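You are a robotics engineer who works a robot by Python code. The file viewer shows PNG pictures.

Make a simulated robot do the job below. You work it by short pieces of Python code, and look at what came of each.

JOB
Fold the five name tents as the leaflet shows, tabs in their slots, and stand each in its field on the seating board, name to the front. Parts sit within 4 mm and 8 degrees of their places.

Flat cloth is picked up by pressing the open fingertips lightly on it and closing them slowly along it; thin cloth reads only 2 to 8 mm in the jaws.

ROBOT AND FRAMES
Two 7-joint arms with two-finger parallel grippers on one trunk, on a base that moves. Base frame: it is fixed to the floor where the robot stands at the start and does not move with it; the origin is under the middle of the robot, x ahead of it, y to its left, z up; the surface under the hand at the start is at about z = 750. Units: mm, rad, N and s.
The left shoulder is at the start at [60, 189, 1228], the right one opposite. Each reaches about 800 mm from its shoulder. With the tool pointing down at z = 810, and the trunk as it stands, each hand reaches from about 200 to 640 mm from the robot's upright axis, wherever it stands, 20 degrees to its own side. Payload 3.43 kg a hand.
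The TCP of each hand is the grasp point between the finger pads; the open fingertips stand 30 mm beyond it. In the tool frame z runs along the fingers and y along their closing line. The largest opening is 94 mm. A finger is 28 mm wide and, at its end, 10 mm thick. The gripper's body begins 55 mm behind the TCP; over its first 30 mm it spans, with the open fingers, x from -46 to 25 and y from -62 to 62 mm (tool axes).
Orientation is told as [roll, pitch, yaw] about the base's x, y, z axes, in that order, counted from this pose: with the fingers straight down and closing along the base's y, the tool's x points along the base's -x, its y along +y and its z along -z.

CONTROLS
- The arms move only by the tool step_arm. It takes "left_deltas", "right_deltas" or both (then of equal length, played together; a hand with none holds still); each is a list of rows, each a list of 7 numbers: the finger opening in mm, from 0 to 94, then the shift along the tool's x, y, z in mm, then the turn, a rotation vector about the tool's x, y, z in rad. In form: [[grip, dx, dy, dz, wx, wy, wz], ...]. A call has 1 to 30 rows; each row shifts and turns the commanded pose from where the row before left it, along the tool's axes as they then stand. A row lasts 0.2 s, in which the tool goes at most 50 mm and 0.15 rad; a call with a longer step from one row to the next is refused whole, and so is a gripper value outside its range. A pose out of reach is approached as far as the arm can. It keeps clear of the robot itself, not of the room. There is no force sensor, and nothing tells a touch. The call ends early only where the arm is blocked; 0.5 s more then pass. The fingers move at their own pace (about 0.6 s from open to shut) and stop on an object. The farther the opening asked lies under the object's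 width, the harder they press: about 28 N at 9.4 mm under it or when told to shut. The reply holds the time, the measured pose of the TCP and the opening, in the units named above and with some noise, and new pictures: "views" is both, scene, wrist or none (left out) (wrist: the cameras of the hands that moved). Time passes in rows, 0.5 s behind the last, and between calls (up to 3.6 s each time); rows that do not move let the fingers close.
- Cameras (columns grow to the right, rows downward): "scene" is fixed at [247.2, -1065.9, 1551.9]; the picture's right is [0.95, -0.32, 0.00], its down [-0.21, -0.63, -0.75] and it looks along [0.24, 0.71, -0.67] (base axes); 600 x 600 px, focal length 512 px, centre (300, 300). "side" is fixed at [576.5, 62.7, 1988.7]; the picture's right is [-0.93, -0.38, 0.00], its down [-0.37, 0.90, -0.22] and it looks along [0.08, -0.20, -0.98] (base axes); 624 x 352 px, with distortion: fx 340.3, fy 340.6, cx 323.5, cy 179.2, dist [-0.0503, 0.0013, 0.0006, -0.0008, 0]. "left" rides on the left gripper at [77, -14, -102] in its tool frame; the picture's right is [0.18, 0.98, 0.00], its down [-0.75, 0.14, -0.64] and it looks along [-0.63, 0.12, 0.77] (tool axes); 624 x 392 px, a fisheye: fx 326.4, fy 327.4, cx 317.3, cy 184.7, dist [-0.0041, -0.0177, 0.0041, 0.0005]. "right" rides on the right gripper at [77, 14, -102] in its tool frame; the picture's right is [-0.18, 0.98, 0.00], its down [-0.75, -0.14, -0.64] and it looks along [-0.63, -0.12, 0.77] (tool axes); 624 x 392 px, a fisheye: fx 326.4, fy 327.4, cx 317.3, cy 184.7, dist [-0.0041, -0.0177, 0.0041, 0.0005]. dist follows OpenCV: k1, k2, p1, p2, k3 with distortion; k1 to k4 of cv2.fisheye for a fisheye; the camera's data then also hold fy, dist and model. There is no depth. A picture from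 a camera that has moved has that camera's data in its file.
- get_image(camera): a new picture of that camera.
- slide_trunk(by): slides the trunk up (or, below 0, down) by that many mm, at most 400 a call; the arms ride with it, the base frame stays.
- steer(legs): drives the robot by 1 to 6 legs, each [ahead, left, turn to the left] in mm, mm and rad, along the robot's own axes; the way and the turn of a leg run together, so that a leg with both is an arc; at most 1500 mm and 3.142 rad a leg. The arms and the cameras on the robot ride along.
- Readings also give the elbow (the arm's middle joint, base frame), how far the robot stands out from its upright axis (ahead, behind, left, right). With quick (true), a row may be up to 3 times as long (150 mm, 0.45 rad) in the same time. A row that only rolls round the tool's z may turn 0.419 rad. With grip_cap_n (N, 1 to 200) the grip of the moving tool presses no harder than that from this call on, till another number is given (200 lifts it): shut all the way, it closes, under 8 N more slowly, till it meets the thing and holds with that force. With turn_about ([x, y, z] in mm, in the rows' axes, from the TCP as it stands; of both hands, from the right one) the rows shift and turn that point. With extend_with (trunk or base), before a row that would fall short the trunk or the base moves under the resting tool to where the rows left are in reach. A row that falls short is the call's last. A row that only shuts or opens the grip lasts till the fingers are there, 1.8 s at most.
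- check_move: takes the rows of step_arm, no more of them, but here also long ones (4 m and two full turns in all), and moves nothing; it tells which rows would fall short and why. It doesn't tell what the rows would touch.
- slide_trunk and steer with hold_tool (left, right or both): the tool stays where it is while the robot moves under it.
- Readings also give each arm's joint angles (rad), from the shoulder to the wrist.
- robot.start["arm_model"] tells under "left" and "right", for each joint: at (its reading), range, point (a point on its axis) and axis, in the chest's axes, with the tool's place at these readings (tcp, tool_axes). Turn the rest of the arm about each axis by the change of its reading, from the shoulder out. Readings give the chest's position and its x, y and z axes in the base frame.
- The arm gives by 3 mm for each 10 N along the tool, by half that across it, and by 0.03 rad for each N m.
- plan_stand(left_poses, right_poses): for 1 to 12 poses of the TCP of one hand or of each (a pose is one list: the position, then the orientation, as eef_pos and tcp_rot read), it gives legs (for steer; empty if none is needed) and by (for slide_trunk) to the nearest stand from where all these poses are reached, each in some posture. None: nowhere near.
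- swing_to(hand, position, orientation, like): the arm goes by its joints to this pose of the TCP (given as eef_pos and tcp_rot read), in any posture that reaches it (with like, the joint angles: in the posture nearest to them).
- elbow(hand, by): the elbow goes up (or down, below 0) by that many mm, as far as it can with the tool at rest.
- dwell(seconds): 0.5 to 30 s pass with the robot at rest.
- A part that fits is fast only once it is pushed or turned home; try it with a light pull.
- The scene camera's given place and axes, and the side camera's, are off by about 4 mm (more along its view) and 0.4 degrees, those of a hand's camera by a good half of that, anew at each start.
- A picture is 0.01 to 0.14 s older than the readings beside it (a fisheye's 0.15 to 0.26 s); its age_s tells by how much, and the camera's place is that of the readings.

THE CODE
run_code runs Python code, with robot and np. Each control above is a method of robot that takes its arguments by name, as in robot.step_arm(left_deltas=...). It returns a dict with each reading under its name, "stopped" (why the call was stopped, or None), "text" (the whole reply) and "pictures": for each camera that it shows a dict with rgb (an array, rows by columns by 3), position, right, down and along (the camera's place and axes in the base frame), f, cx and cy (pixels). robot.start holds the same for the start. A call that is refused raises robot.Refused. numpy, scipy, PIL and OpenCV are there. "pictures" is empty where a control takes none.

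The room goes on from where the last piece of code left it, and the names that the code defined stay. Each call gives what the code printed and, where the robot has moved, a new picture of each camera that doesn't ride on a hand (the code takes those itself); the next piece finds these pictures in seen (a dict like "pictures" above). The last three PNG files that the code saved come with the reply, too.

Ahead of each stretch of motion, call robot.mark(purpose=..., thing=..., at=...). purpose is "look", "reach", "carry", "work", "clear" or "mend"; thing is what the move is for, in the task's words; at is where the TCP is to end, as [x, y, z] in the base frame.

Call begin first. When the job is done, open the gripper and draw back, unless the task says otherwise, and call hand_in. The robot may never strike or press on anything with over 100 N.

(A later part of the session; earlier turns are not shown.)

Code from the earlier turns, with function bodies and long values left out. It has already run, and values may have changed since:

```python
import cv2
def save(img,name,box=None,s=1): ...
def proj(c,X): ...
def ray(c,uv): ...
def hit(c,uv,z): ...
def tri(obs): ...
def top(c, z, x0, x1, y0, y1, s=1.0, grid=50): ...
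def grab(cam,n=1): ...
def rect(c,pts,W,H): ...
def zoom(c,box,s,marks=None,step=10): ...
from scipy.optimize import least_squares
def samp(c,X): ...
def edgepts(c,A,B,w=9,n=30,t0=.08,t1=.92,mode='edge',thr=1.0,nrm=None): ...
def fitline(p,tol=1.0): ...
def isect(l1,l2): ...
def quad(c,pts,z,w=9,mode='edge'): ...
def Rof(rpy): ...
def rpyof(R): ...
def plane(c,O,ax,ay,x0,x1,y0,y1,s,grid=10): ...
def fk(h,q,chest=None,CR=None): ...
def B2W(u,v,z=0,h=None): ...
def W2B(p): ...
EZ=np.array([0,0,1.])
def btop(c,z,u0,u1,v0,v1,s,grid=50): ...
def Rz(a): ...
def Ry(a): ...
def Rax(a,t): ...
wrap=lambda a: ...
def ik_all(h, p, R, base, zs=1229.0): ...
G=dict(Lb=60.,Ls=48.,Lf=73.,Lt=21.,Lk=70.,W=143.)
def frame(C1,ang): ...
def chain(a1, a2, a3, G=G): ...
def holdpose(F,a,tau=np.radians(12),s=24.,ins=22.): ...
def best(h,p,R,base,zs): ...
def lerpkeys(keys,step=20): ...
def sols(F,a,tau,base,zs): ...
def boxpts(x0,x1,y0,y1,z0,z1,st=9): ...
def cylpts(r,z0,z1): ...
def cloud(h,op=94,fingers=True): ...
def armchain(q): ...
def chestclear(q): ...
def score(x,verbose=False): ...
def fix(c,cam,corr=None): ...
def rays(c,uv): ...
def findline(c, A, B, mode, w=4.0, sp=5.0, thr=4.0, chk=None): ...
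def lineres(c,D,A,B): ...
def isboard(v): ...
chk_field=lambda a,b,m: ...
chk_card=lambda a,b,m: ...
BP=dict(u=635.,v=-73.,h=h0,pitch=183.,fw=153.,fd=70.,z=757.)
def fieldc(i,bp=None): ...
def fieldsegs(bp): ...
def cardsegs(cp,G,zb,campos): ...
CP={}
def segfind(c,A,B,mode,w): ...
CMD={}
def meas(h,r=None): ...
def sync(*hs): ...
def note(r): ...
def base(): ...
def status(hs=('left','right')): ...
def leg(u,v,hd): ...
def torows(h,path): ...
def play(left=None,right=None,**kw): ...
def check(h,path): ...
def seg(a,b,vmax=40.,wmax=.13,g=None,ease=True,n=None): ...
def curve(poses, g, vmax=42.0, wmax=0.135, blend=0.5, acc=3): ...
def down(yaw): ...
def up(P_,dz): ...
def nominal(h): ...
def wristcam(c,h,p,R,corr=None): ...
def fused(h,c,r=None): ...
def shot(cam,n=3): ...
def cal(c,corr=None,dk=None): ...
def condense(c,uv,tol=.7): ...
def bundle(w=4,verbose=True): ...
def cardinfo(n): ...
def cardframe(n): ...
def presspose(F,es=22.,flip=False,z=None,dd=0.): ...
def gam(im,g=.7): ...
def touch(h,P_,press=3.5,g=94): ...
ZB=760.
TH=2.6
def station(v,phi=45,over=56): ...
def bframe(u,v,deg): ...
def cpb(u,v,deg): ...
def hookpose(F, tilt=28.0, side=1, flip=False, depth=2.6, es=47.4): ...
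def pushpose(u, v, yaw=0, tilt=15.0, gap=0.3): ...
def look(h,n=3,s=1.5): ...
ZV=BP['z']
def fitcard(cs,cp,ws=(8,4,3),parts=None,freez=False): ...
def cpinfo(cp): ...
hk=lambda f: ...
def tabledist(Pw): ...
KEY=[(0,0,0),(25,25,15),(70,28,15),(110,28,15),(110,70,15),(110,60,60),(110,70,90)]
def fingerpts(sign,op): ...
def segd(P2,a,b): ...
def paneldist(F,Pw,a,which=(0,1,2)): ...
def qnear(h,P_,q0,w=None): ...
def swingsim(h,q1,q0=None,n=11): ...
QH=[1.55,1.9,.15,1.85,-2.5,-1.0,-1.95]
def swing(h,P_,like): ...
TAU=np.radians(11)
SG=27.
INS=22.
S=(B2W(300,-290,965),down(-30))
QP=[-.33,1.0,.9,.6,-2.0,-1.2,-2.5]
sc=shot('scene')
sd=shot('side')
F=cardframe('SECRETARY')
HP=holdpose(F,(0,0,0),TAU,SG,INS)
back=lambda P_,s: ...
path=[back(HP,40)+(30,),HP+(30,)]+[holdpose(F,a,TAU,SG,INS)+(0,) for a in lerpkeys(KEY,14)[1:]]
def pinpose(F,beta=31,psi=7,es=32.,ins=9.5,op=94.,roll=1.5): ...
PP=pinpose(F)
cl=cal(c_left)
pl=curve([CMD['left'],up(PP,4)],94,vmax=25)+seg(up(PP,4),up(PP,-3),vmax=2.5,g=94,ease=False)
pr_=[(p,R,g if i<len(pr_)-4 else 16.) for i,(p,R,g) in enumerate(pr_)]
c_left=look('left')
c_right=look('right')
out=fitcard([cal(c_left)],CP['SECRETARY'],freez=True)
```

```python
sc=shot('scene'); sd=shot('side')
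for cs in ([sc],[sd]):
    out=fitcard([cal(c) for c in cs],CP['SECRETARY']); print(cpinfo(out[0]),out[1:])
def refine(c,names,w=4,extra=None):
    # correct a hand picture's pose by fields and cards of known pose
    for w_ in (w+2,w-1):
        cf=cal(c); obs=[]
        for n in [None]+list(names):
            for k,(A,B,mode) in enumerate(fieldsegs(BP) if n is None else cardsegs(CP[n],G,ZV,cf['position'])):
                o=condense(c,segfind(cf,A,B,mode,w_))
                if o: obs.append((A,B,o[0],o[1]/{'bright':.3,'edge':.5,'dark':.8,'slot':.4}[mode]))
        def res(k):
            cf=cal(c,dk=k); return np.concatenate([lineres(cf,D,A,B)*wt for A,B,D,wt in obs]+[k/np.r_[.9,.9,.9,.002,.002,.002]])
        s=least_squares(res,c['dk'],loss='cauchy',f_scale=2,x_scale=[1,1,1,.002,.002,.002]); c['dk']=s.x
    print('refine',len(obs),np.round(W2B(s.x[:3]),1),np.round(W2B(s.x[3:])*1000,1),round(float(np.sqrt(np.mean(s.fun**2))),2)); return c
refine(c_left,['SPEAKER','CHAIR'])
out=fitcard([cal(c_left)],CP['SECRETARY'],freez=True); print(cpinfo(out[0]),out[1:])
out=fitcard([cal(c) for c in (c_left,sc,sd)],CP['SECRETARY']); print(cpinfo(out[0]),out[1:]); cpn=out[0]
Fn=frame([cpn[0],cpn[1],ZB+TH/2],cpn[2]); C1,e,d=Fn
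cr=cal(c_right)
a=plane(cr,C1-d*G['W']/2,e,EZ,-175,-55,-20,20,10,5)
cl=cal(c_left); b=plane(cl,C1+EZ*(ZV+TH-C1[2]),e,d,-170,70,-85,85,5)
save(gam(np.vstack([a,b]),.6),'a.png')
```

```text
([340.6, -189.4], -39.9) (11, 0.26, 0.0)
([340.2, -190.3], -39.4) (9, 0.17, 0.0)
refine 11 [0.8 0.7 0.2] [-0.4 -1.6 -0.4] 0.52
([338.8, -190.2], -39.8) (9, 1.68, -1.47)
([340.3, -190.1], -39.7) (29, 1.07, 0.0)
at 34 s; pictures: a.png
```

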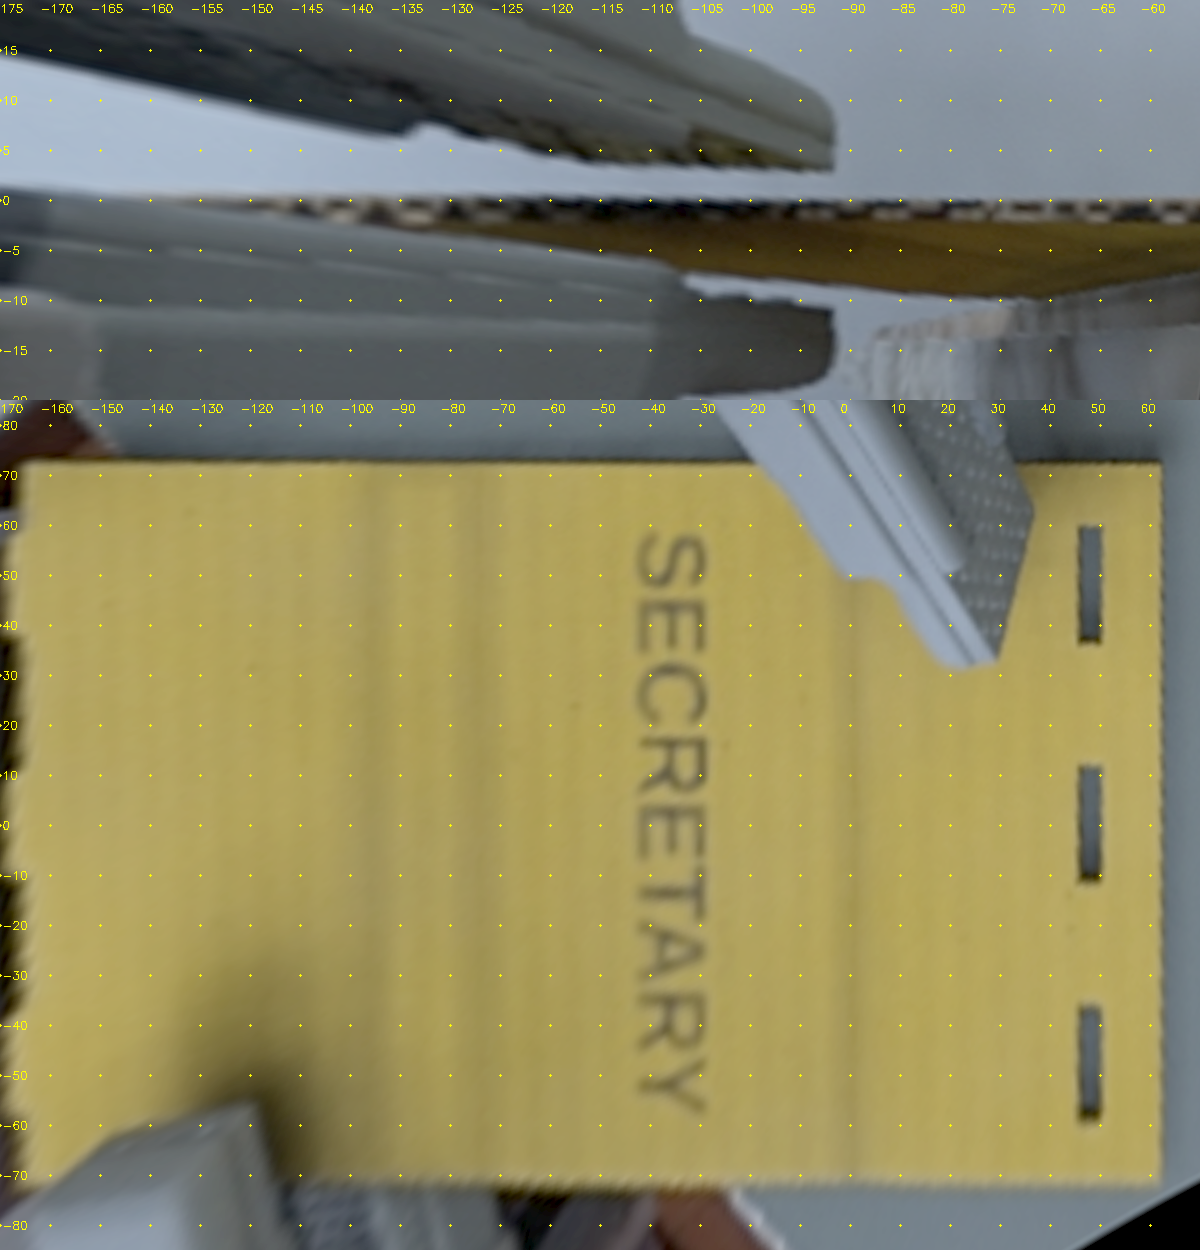

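```python
CP['SECRETARY']=cpn; F=Fn
def foldpath(F,keys,step=7.5,off=None,first=True,last=True):
    K=np.array(keys,float); L=np.r_[0,np.cumsum([max(abs((b-a).sum()),np.abs(b-a).max()*.8) for a,b in zip(K[:-1],K[1:])])]
    n=1
    while True:
        w=np.ones(n)
        if first: w=np.minimum(w,(np.arange(n)+1)/3)
        if last: w=np.minimum(w,(n-np.arange(n))/3)
        if w.sum()*step>=L[-1]: break
        n+=1
    s=np.cumsum(w)/w.sum()*L[-1]; A=np.array([np.interp(s,L,K[:,i]) for i in range(3)]).T
    return [holdpose(F,a,TAU,SG,INS)+(0.,) for a in A]
robot.mark(purpose='work',thing='fold SECRETARY: face up',at=holdpose(F,(110,28,15),TAU,SG,INS)[0].tolist())
HP=holdpose(F,(0,0,0),TAU,SG,INS)
play(right=[CMD['right']+(0.,)]); status(['right'])
play(right=foldpath(F,[(0,0,0),(18,22,14),(40,28,15)])); status()
c_left=look('left'); c_right=look('right')
```

```text
right uvz [ 198.4 -174.   762.1] dev [-0.6  1.6  0.8] rot dev [ 6. -1.  2.] w 1.7 q [ 1.5   1.82  0.33  1.65 -2.53 -1.02 -1.92]
t 34.3 base [ 53. -28.] -3.5 chest z 1150.3
left uvz [ 458.4 -176.5  791.1] dev [ 0.5 -1.4  2.7] rot dev [ 3. 13.  1.] w 94.1 q [-0.34  1.32  0.56  0.7  -2.   -1.2  -2.57]
right uvz [ 237.1 -208.8  850.4] dev [-0.2 -1.3 -0.5] rot dev [ 4. -3.  2.] w 1.9 q [ 1.43  1.68  0.29  1.87 -2.36 -1.25 -0.61]
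t 37.5 base [ 53. -28.] -3.5 chest z 1150.2
left tool-cmd [1.  0.1 2.1] [ 3. 14.  2.]
right tool-cmd [-0.2 -1.2 -0.4] [ 5. -3. -0.]
at 38 s; pictures: scene, side, left.png, right.png
```

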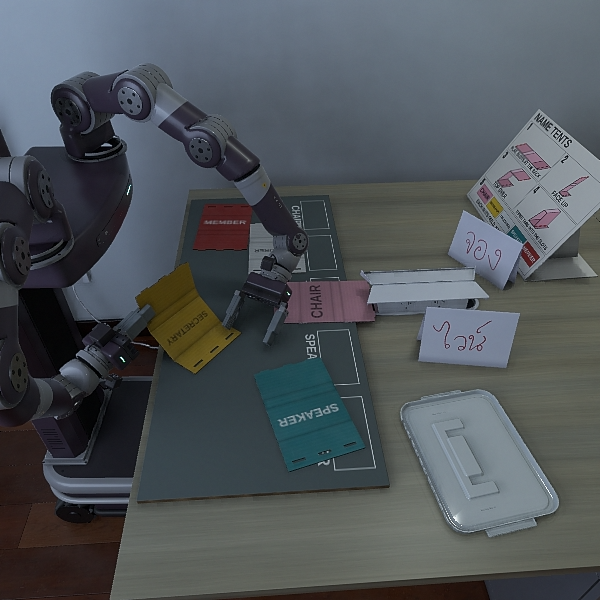

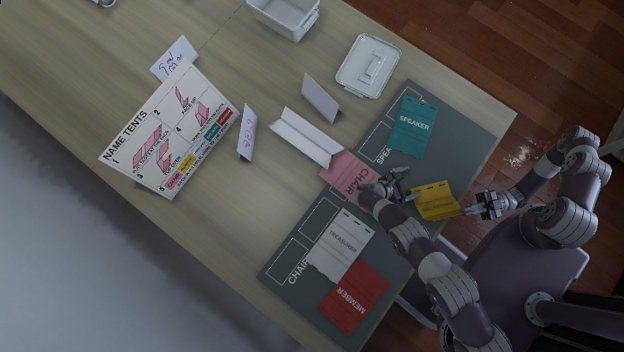

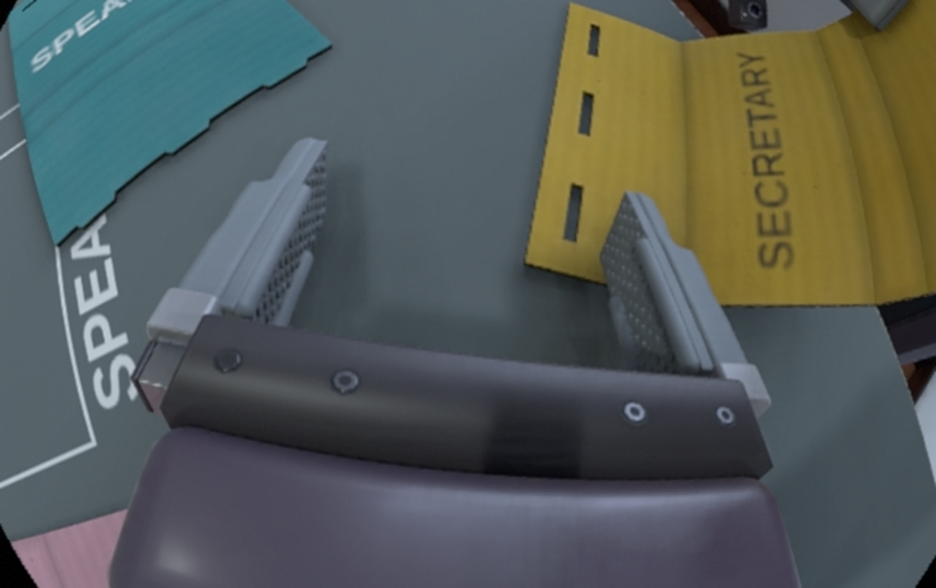

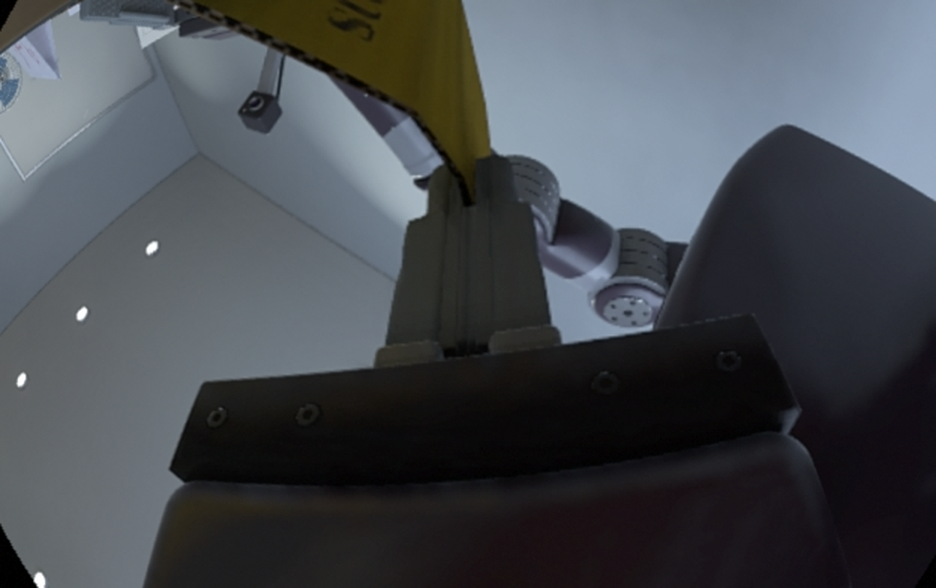

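```python
BASEP=[0,1,2,5,8,9,10]
def profile(c,F,a,side,box=(-130,110,-15,150),s=4,g=.6):
    C1,e,d=F; cf=cal(c); im=gam(plane(cf,C1+side*d*G['W']/2-EZ*(ZB-ZV),e,EZ,*box,s),g).copy()
    c2,c3,k,_=chain(*a); pts=[(G['Lb'],0),(G['Ls'],0),(0,0),c2,c3,c3+k*G['Lk']]
    for x,y in pts: cv2.circle(im,(int((x-box[0])*s),int((box[3]-y)*s)),3,(255,0,0),-1)
    return im
i1=profile(c_right,F,(40,28,15),-1)
play(right=foldpath(F,[(40,28,15),(110,28,15)])); status(['right'])
c1=look('right',s=0); i2=profile(c1,F,(110,28,15),-1)
c_left=look('left')
save(np.vstack([i1,i2]),'a.png')
```

```text
right uvz [ 337.6 -289.8  855.7] dev [ 1.1  0.1 -0.3] rot dev [-1. -1. -0.] w 1.9 q [ 1.12  1.56  0.15  1.91 -1.9  -1.5   0.65]
t 40.4 base [ 53. -28.] -3.5 chest z 1150.4
right tool-cmd [ 1.2 -0.3  0.9] [-0. -1.  0.]
left tool-cmd [ 1.5 -0.3  1.2] [ 2. 14.  1.]
at 40 s; pictures: scene, side, left.png, a.png
```

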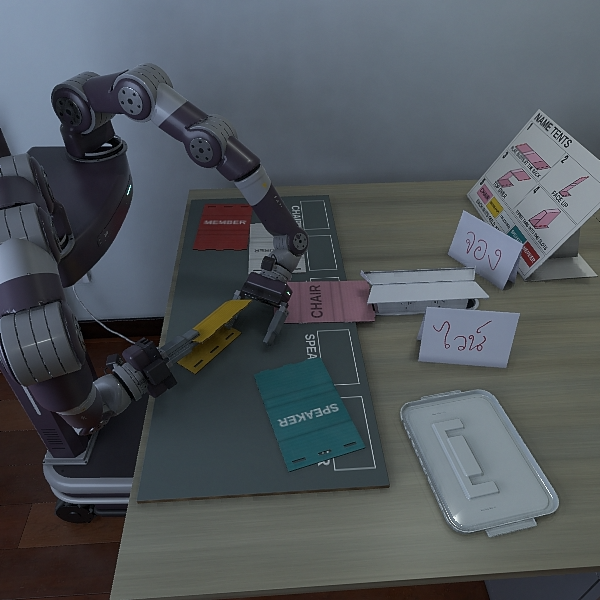

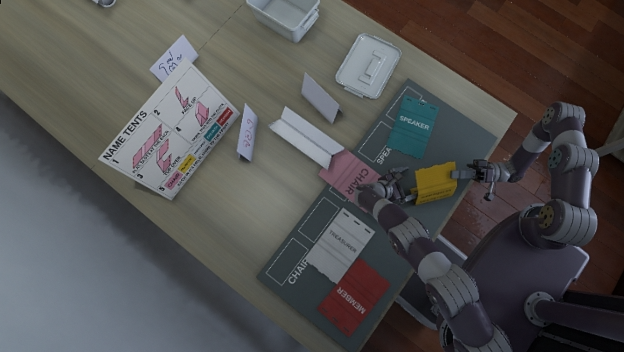

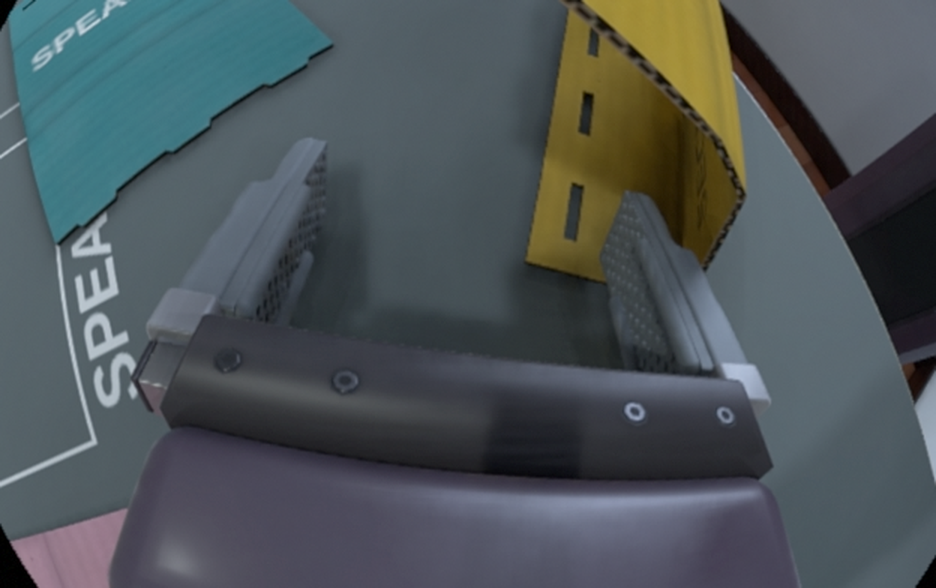

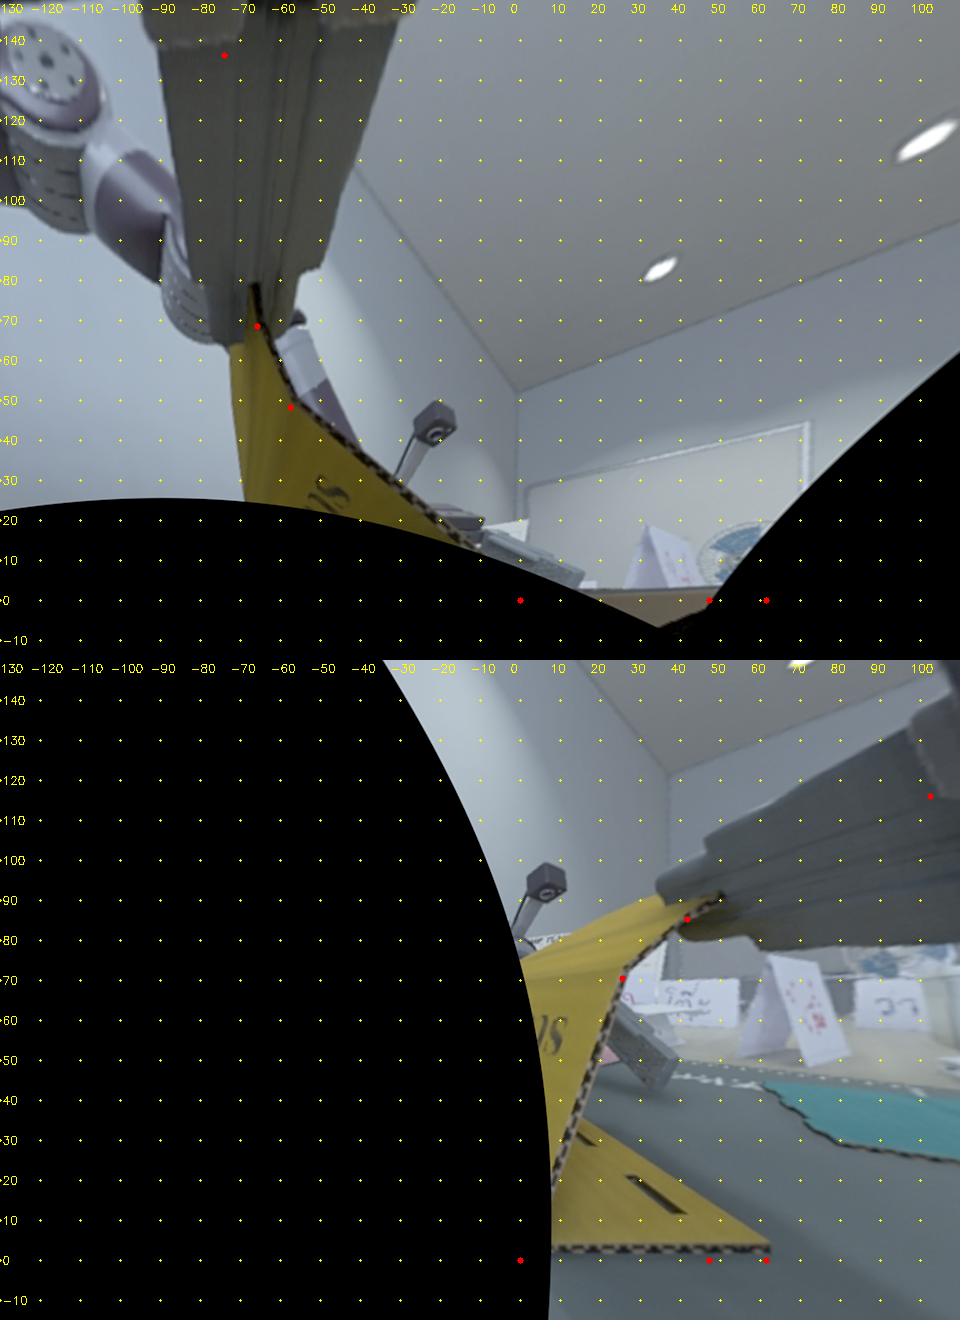

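```python
def angles(P3,t3):
    # crease 3 at P3 (e,z), back panel total angle t3 -> a1,a2,a3
    D=np.linalg.norm(P3); a2=np.arccos(np.clip((D*D-G['Lf']**2-G['Lt']**2)/(2*G['Lf']*G['Lt']),-1,1))
    a1=np.arctan2(P3[1],-P3[0])-np.arctan2(G['Lt']*np.sin(a2),G['Lf']+G['Lt']*np.cos(a2)); a1,a2=np.degrees([a1,a2]); return (a1,a2,t3-a1-a2)
APRE=angles(np.array([47.4,76.]),270); print(APRE)
keys=[(110,28,15),(110,70,15),(110,66,45),(110,57,82),APRE]
print([np.round(chain(*a)[1]+chain(*a)[2]*71.1,1).tolist() for a in lerpkeys(keys,8)][-9:])
path=foldpath(F,keys); print(len(path),check('right',path))
robot.mark(purpose='work',thing='fold SECRETARY: top over, tabs to the slots',at=path[-1][0].tolist())
play(right=path); status()
c_left=look('left',4); c_right=look('right')
save(np.vstack([profile(c_right,F,APRE,-1,(-20,100,-10,90),6),profile(c_left,F,APRE,1,(-20,100,-10,90),6)]),'a.png')
```

```text
(np.float64(110.50305191803935), np.float64(53.869455827014974), np.float64(105.62749225494568))
[[101.2, 25.2], [96.3, 20.9], [91.0, 17.0], [85.2, 13.7], [79.0, 11.0], [72.5, 8.9], [64.4, 6.5], [55.9, 5.2], [47.4, 4.9]]
18 every row is in reach
left uvz [ 458.6 -176.6  791.1] dev [ 0.6 -1.6  2.7] rot dev [ 2. 13.  3.] w 94.1 q [-0.34  1.32  0.56  0.7  -2.   -1.2  -2.57]
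right uvz [ 326.2 -281.9  814.7] dev [ 0.1 -0.5 -1.3] rot dev [-6.  7.  3.] w 1.9 q [ 1.08  1.54  0.06  1.97 -1.9  -1.21  2.73]
t 44.7 base [ 53. -28.] -3.5 chest z 1150.5
left tool-cmd [ 1.3 -0.7  1.3] [ 2. 14.  2.]
right tool-cmd [ 0.6 -1.2 -0.8] [-5.  6.  2.]
at 45 s; pictures: scene, side, left.png, right.png, a.png
```

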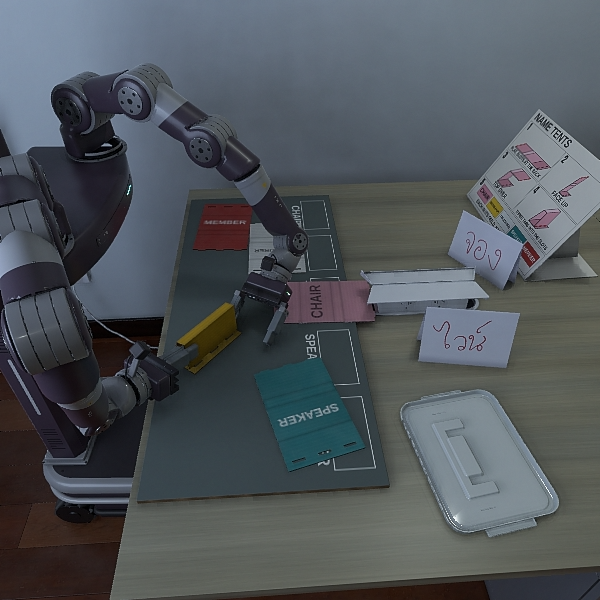

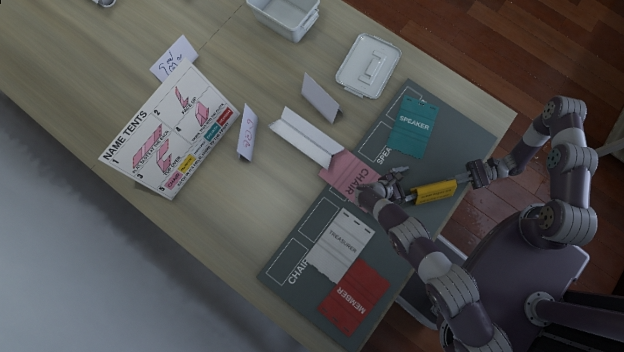

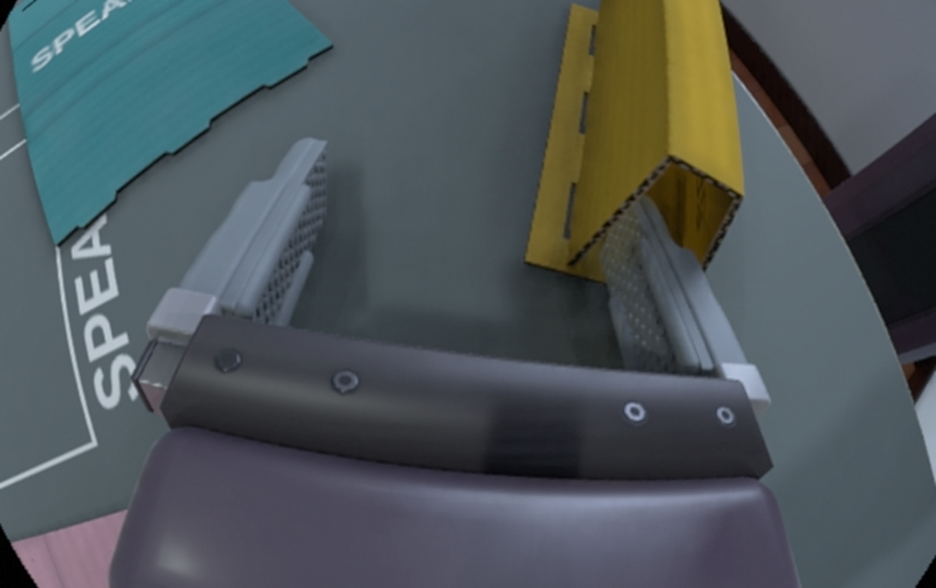

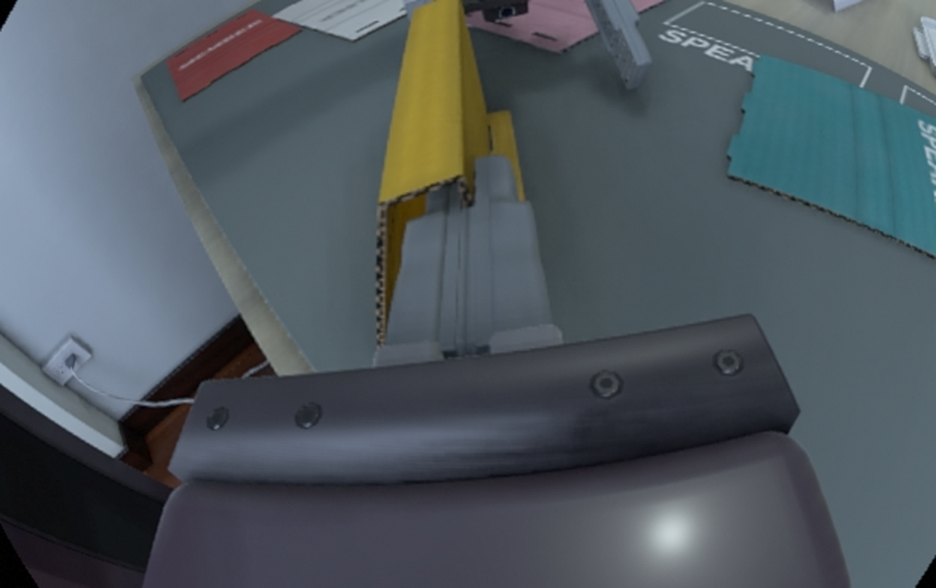

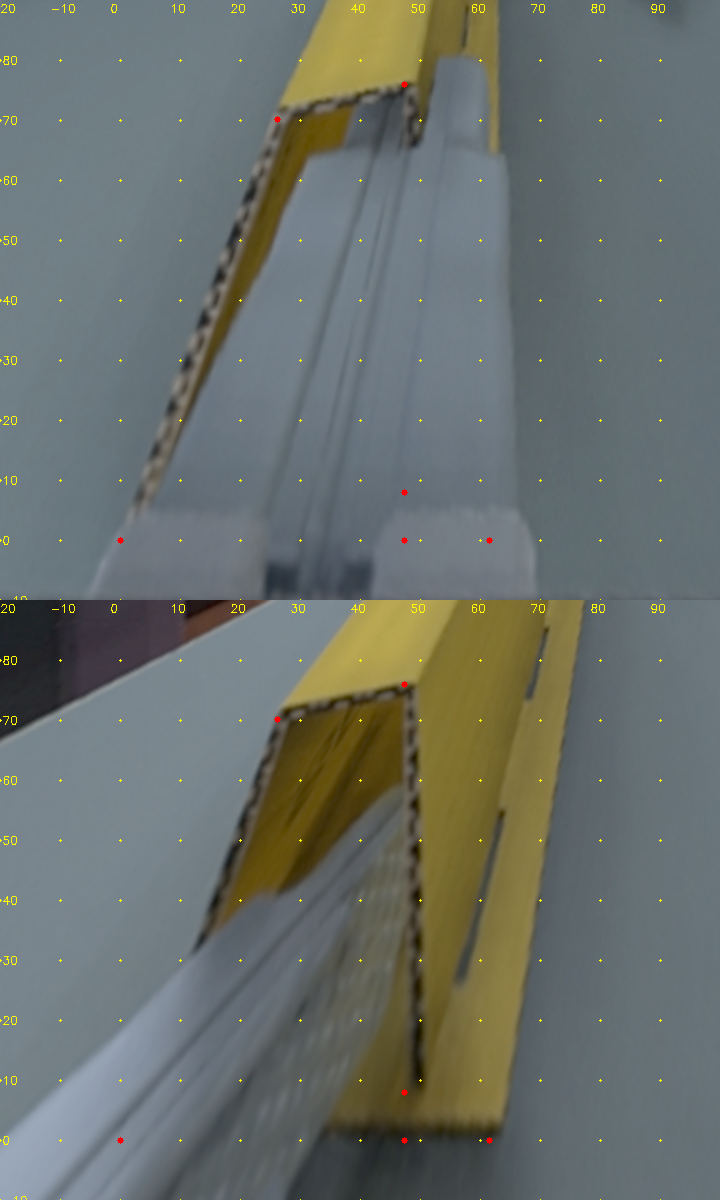

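```python
cl=cal(c_left); C1,e,d=F
a=gam(zoom(c_left,(340,0,440,190),6),.6)
b=gam(plane(cl,C1+EZ*(ZV+TH-C1[2]),-e,-d,-70,-25,-80,80,7.125,5),.6)
save(np.hstack([a[:1139],b[:1139]]),'a.png')
print(np.round([(cl['position']-C1)@x for x in (e,d,EZ)],1))
```

```text
[ 86.9 136.6 149.9]
at 45 s; pictures: a.png
```

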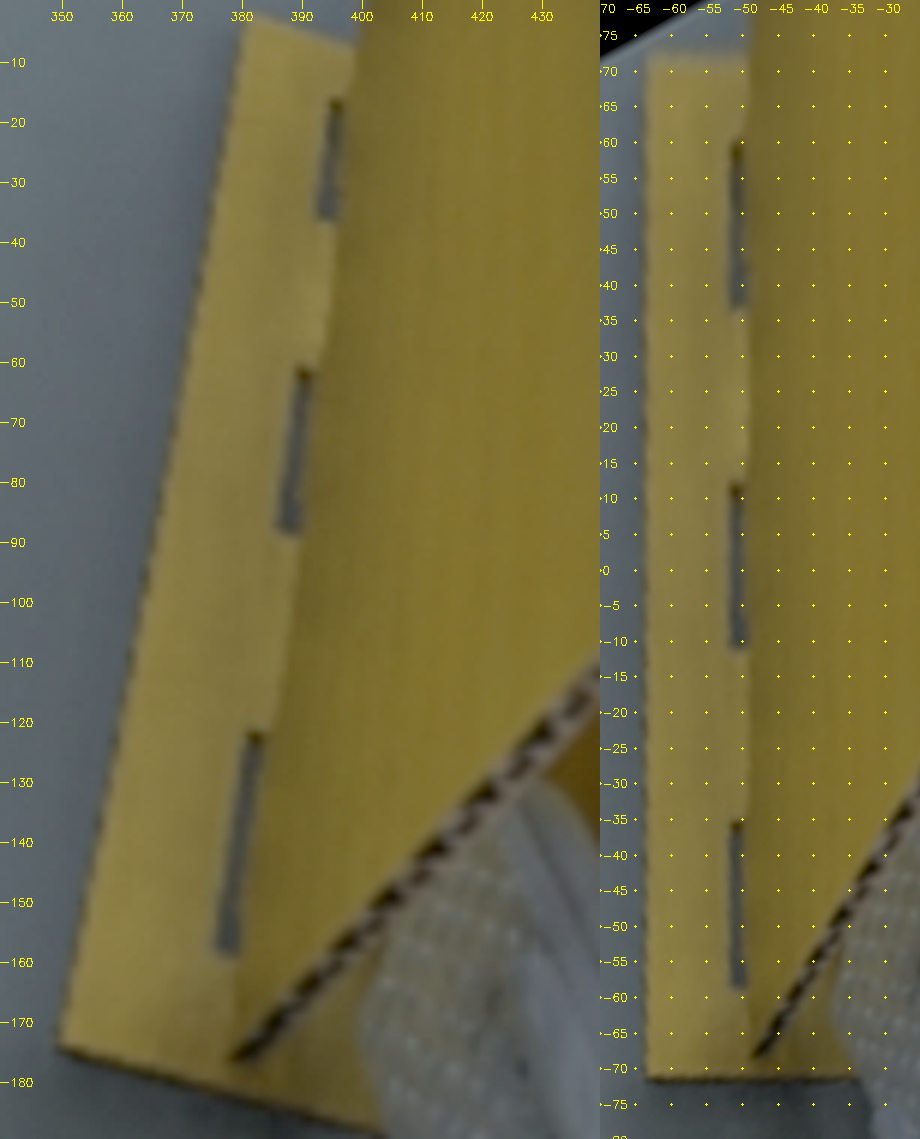

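```python
P0=CMD['right']; P1=(P0[0]+.3*e-6.5*EZ,P0[1])
robot.mark(purpose='work',thing='press the three tabs of SECRETARY into the slots',at=P1[0].tolist())
play(right=seg(P0,P1,n=4,g=0.,ease=False)); status()
c_left=look('left',4); c_right=look('right')
def slotview(c,F,a):
    cl=cal(c); C1,e,d=F
    i1=gam(zoom(c,(340,0,440,190),5),.6); i2=gam(plane(cl,C1+EZ*(ZV+TH-C1[2]),-e,-d,-70,-25,-80,80,5.94,5),.6)
    i3=profile(c,F,a,1,(-10,75,-8,87),10)
    return np.hstack([i1[:949],i2[:949],i3[:949]])
save(slotview(c_left,F,(110,70,90)),'a.png')
```

```text
left uvz [ 458.8 -176.2  791.1] dev [ 0.8 -1.1  2.7] rot dev [ 2. 13.  3.] w 94.1 q [-0.34  1.32  0.56  0.7  -2.   -1.2  -2.57]
right uvz [ 327.1 -283.2  811.3] dev [ 0.7 -1.7  1.8] rot dev [0. 9. 4.] w 2.0 q [ 1.08  1.55  0.06  1.95 -1.91 -1.21  2.74]
t 45.6 base [ 53. -28.] -3.5 chest z 1150.7
left tool-cmd [ 1.5 -0.2  1.2] [ 2. 14.  2.]
right tool-cmd [ 0.6 -2.3  1.8] [0. 9. 3.]
at 46 s; pictures: scene, side, left.png, right.png, a.png
```

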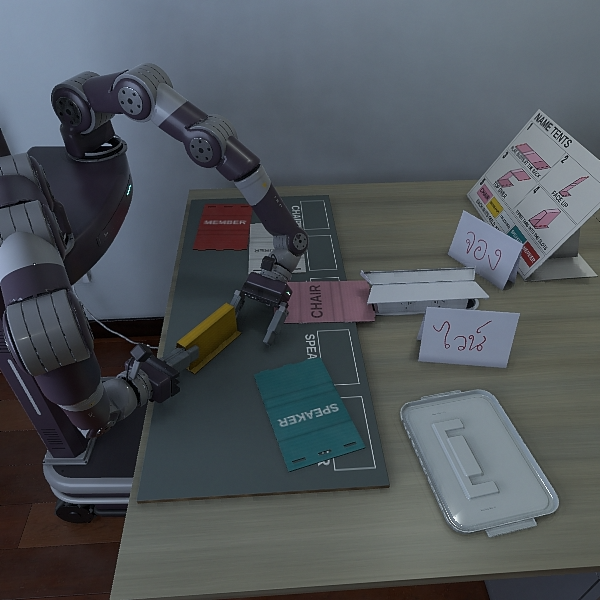

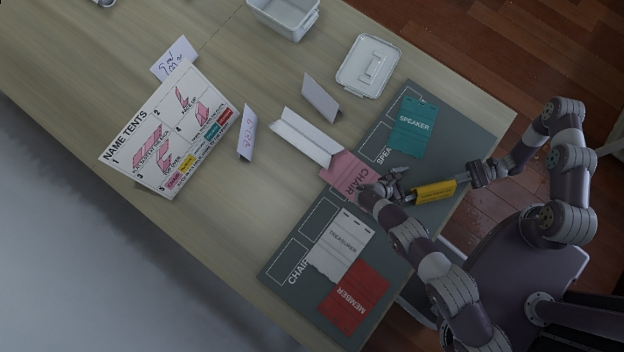

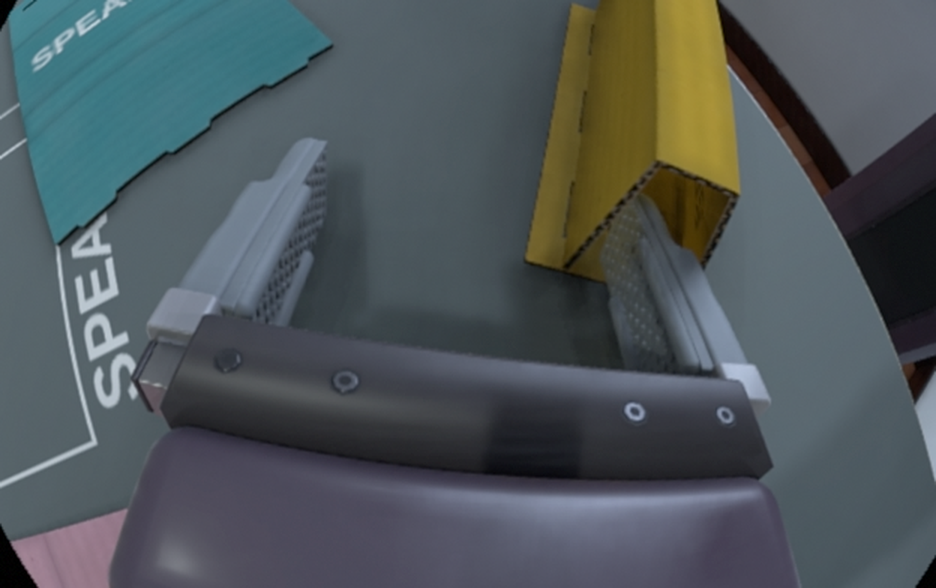

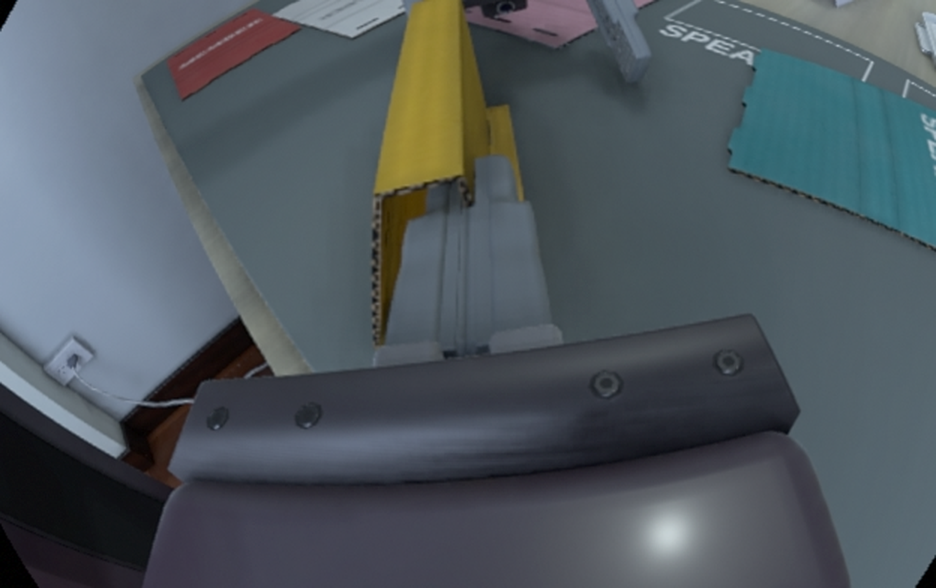

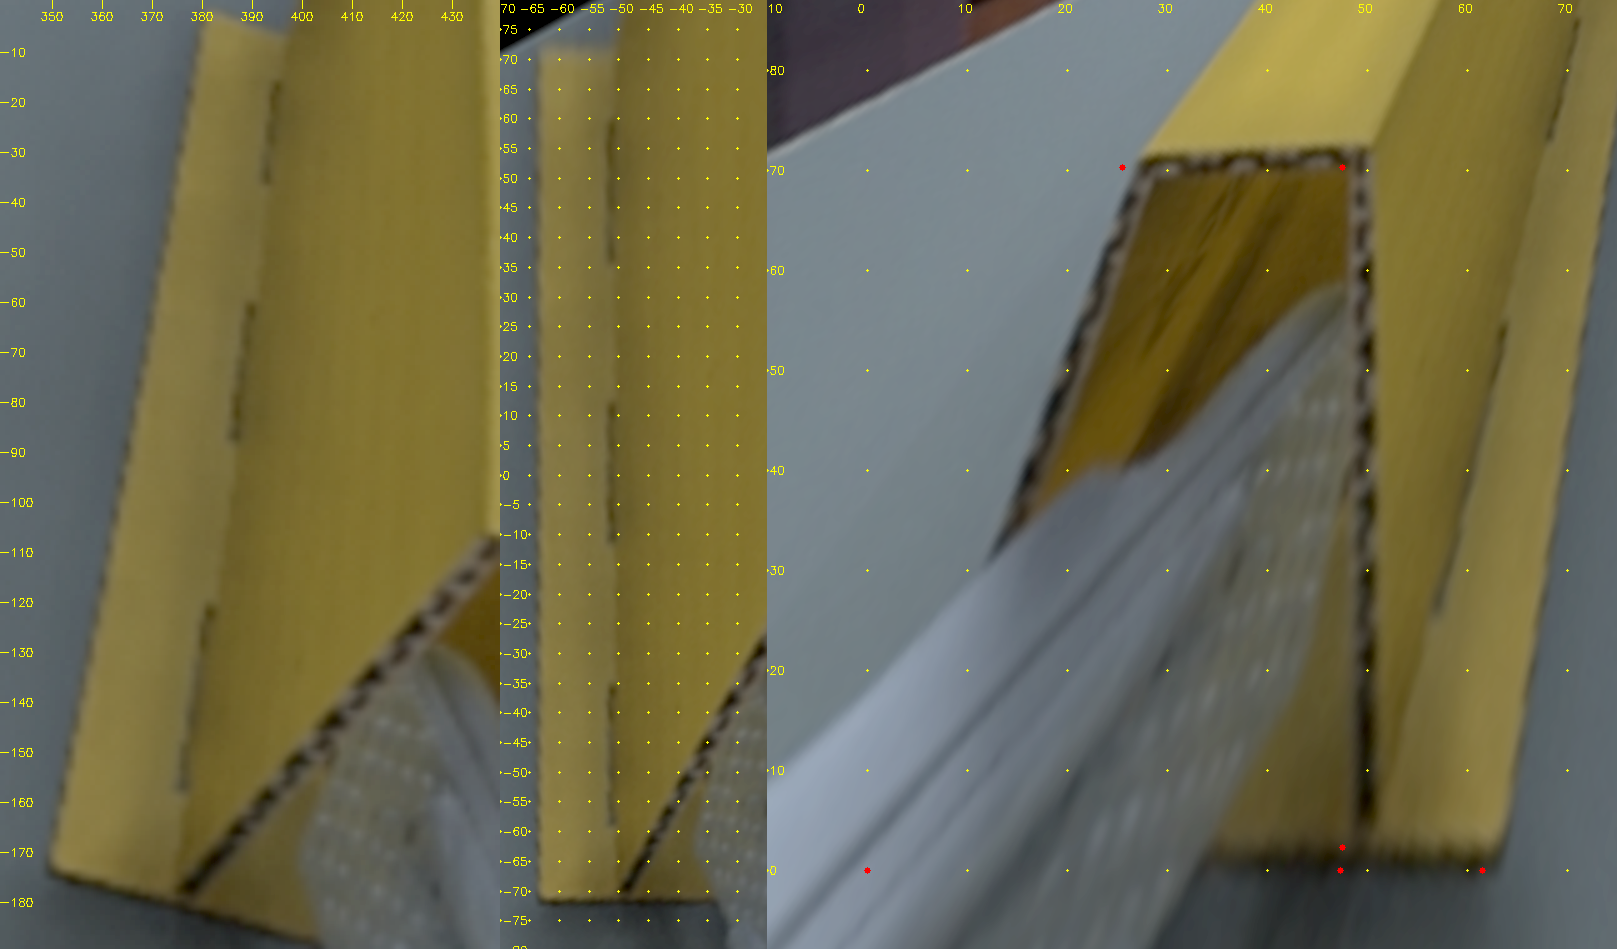

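```python
PH=CMD['right']
robot.mark(purpose='work',thing='light pull on the tabs of SECRETARY',at=up(PH,5.5)[0].tolist())
play(right=seg(PH,up(PH,5.5),n=3,g=0.,ease=False)); status()
c_left=look('left',4); c_right=look('right')
save(slotview(c_left,F,(110,70,90)),'a.png')
```

```text
left uvz [ 458.8 -176.6  791.2] dev [ 0.8 -1.5  2.8] rot dev [ 3. 13.  1.] w 94.1 q [-0.34  1.32  0.57  0.7  -2.   -1.2  -2.57]
right uvz [ 326.5 -281.5  813.4] dev [ 0.   0.  -1.6] rot dev [-13.  10.   1.] w 2.1 q [ 1.08  1.53  0.07  1.97 -1.89 -1.2   2.72]
t 46.8 base [ 53. -28.] -3.5 chest z 1150.4
left tool-cmd [ 1.4 -0.6  1.4] [ 3. 14.  1.]
right tool-cmd [ 0.5  0.3 -1.6] [-13.  11.   1.]
at 47 s; pictures: scene, side, left.png, right.png, a.png
```

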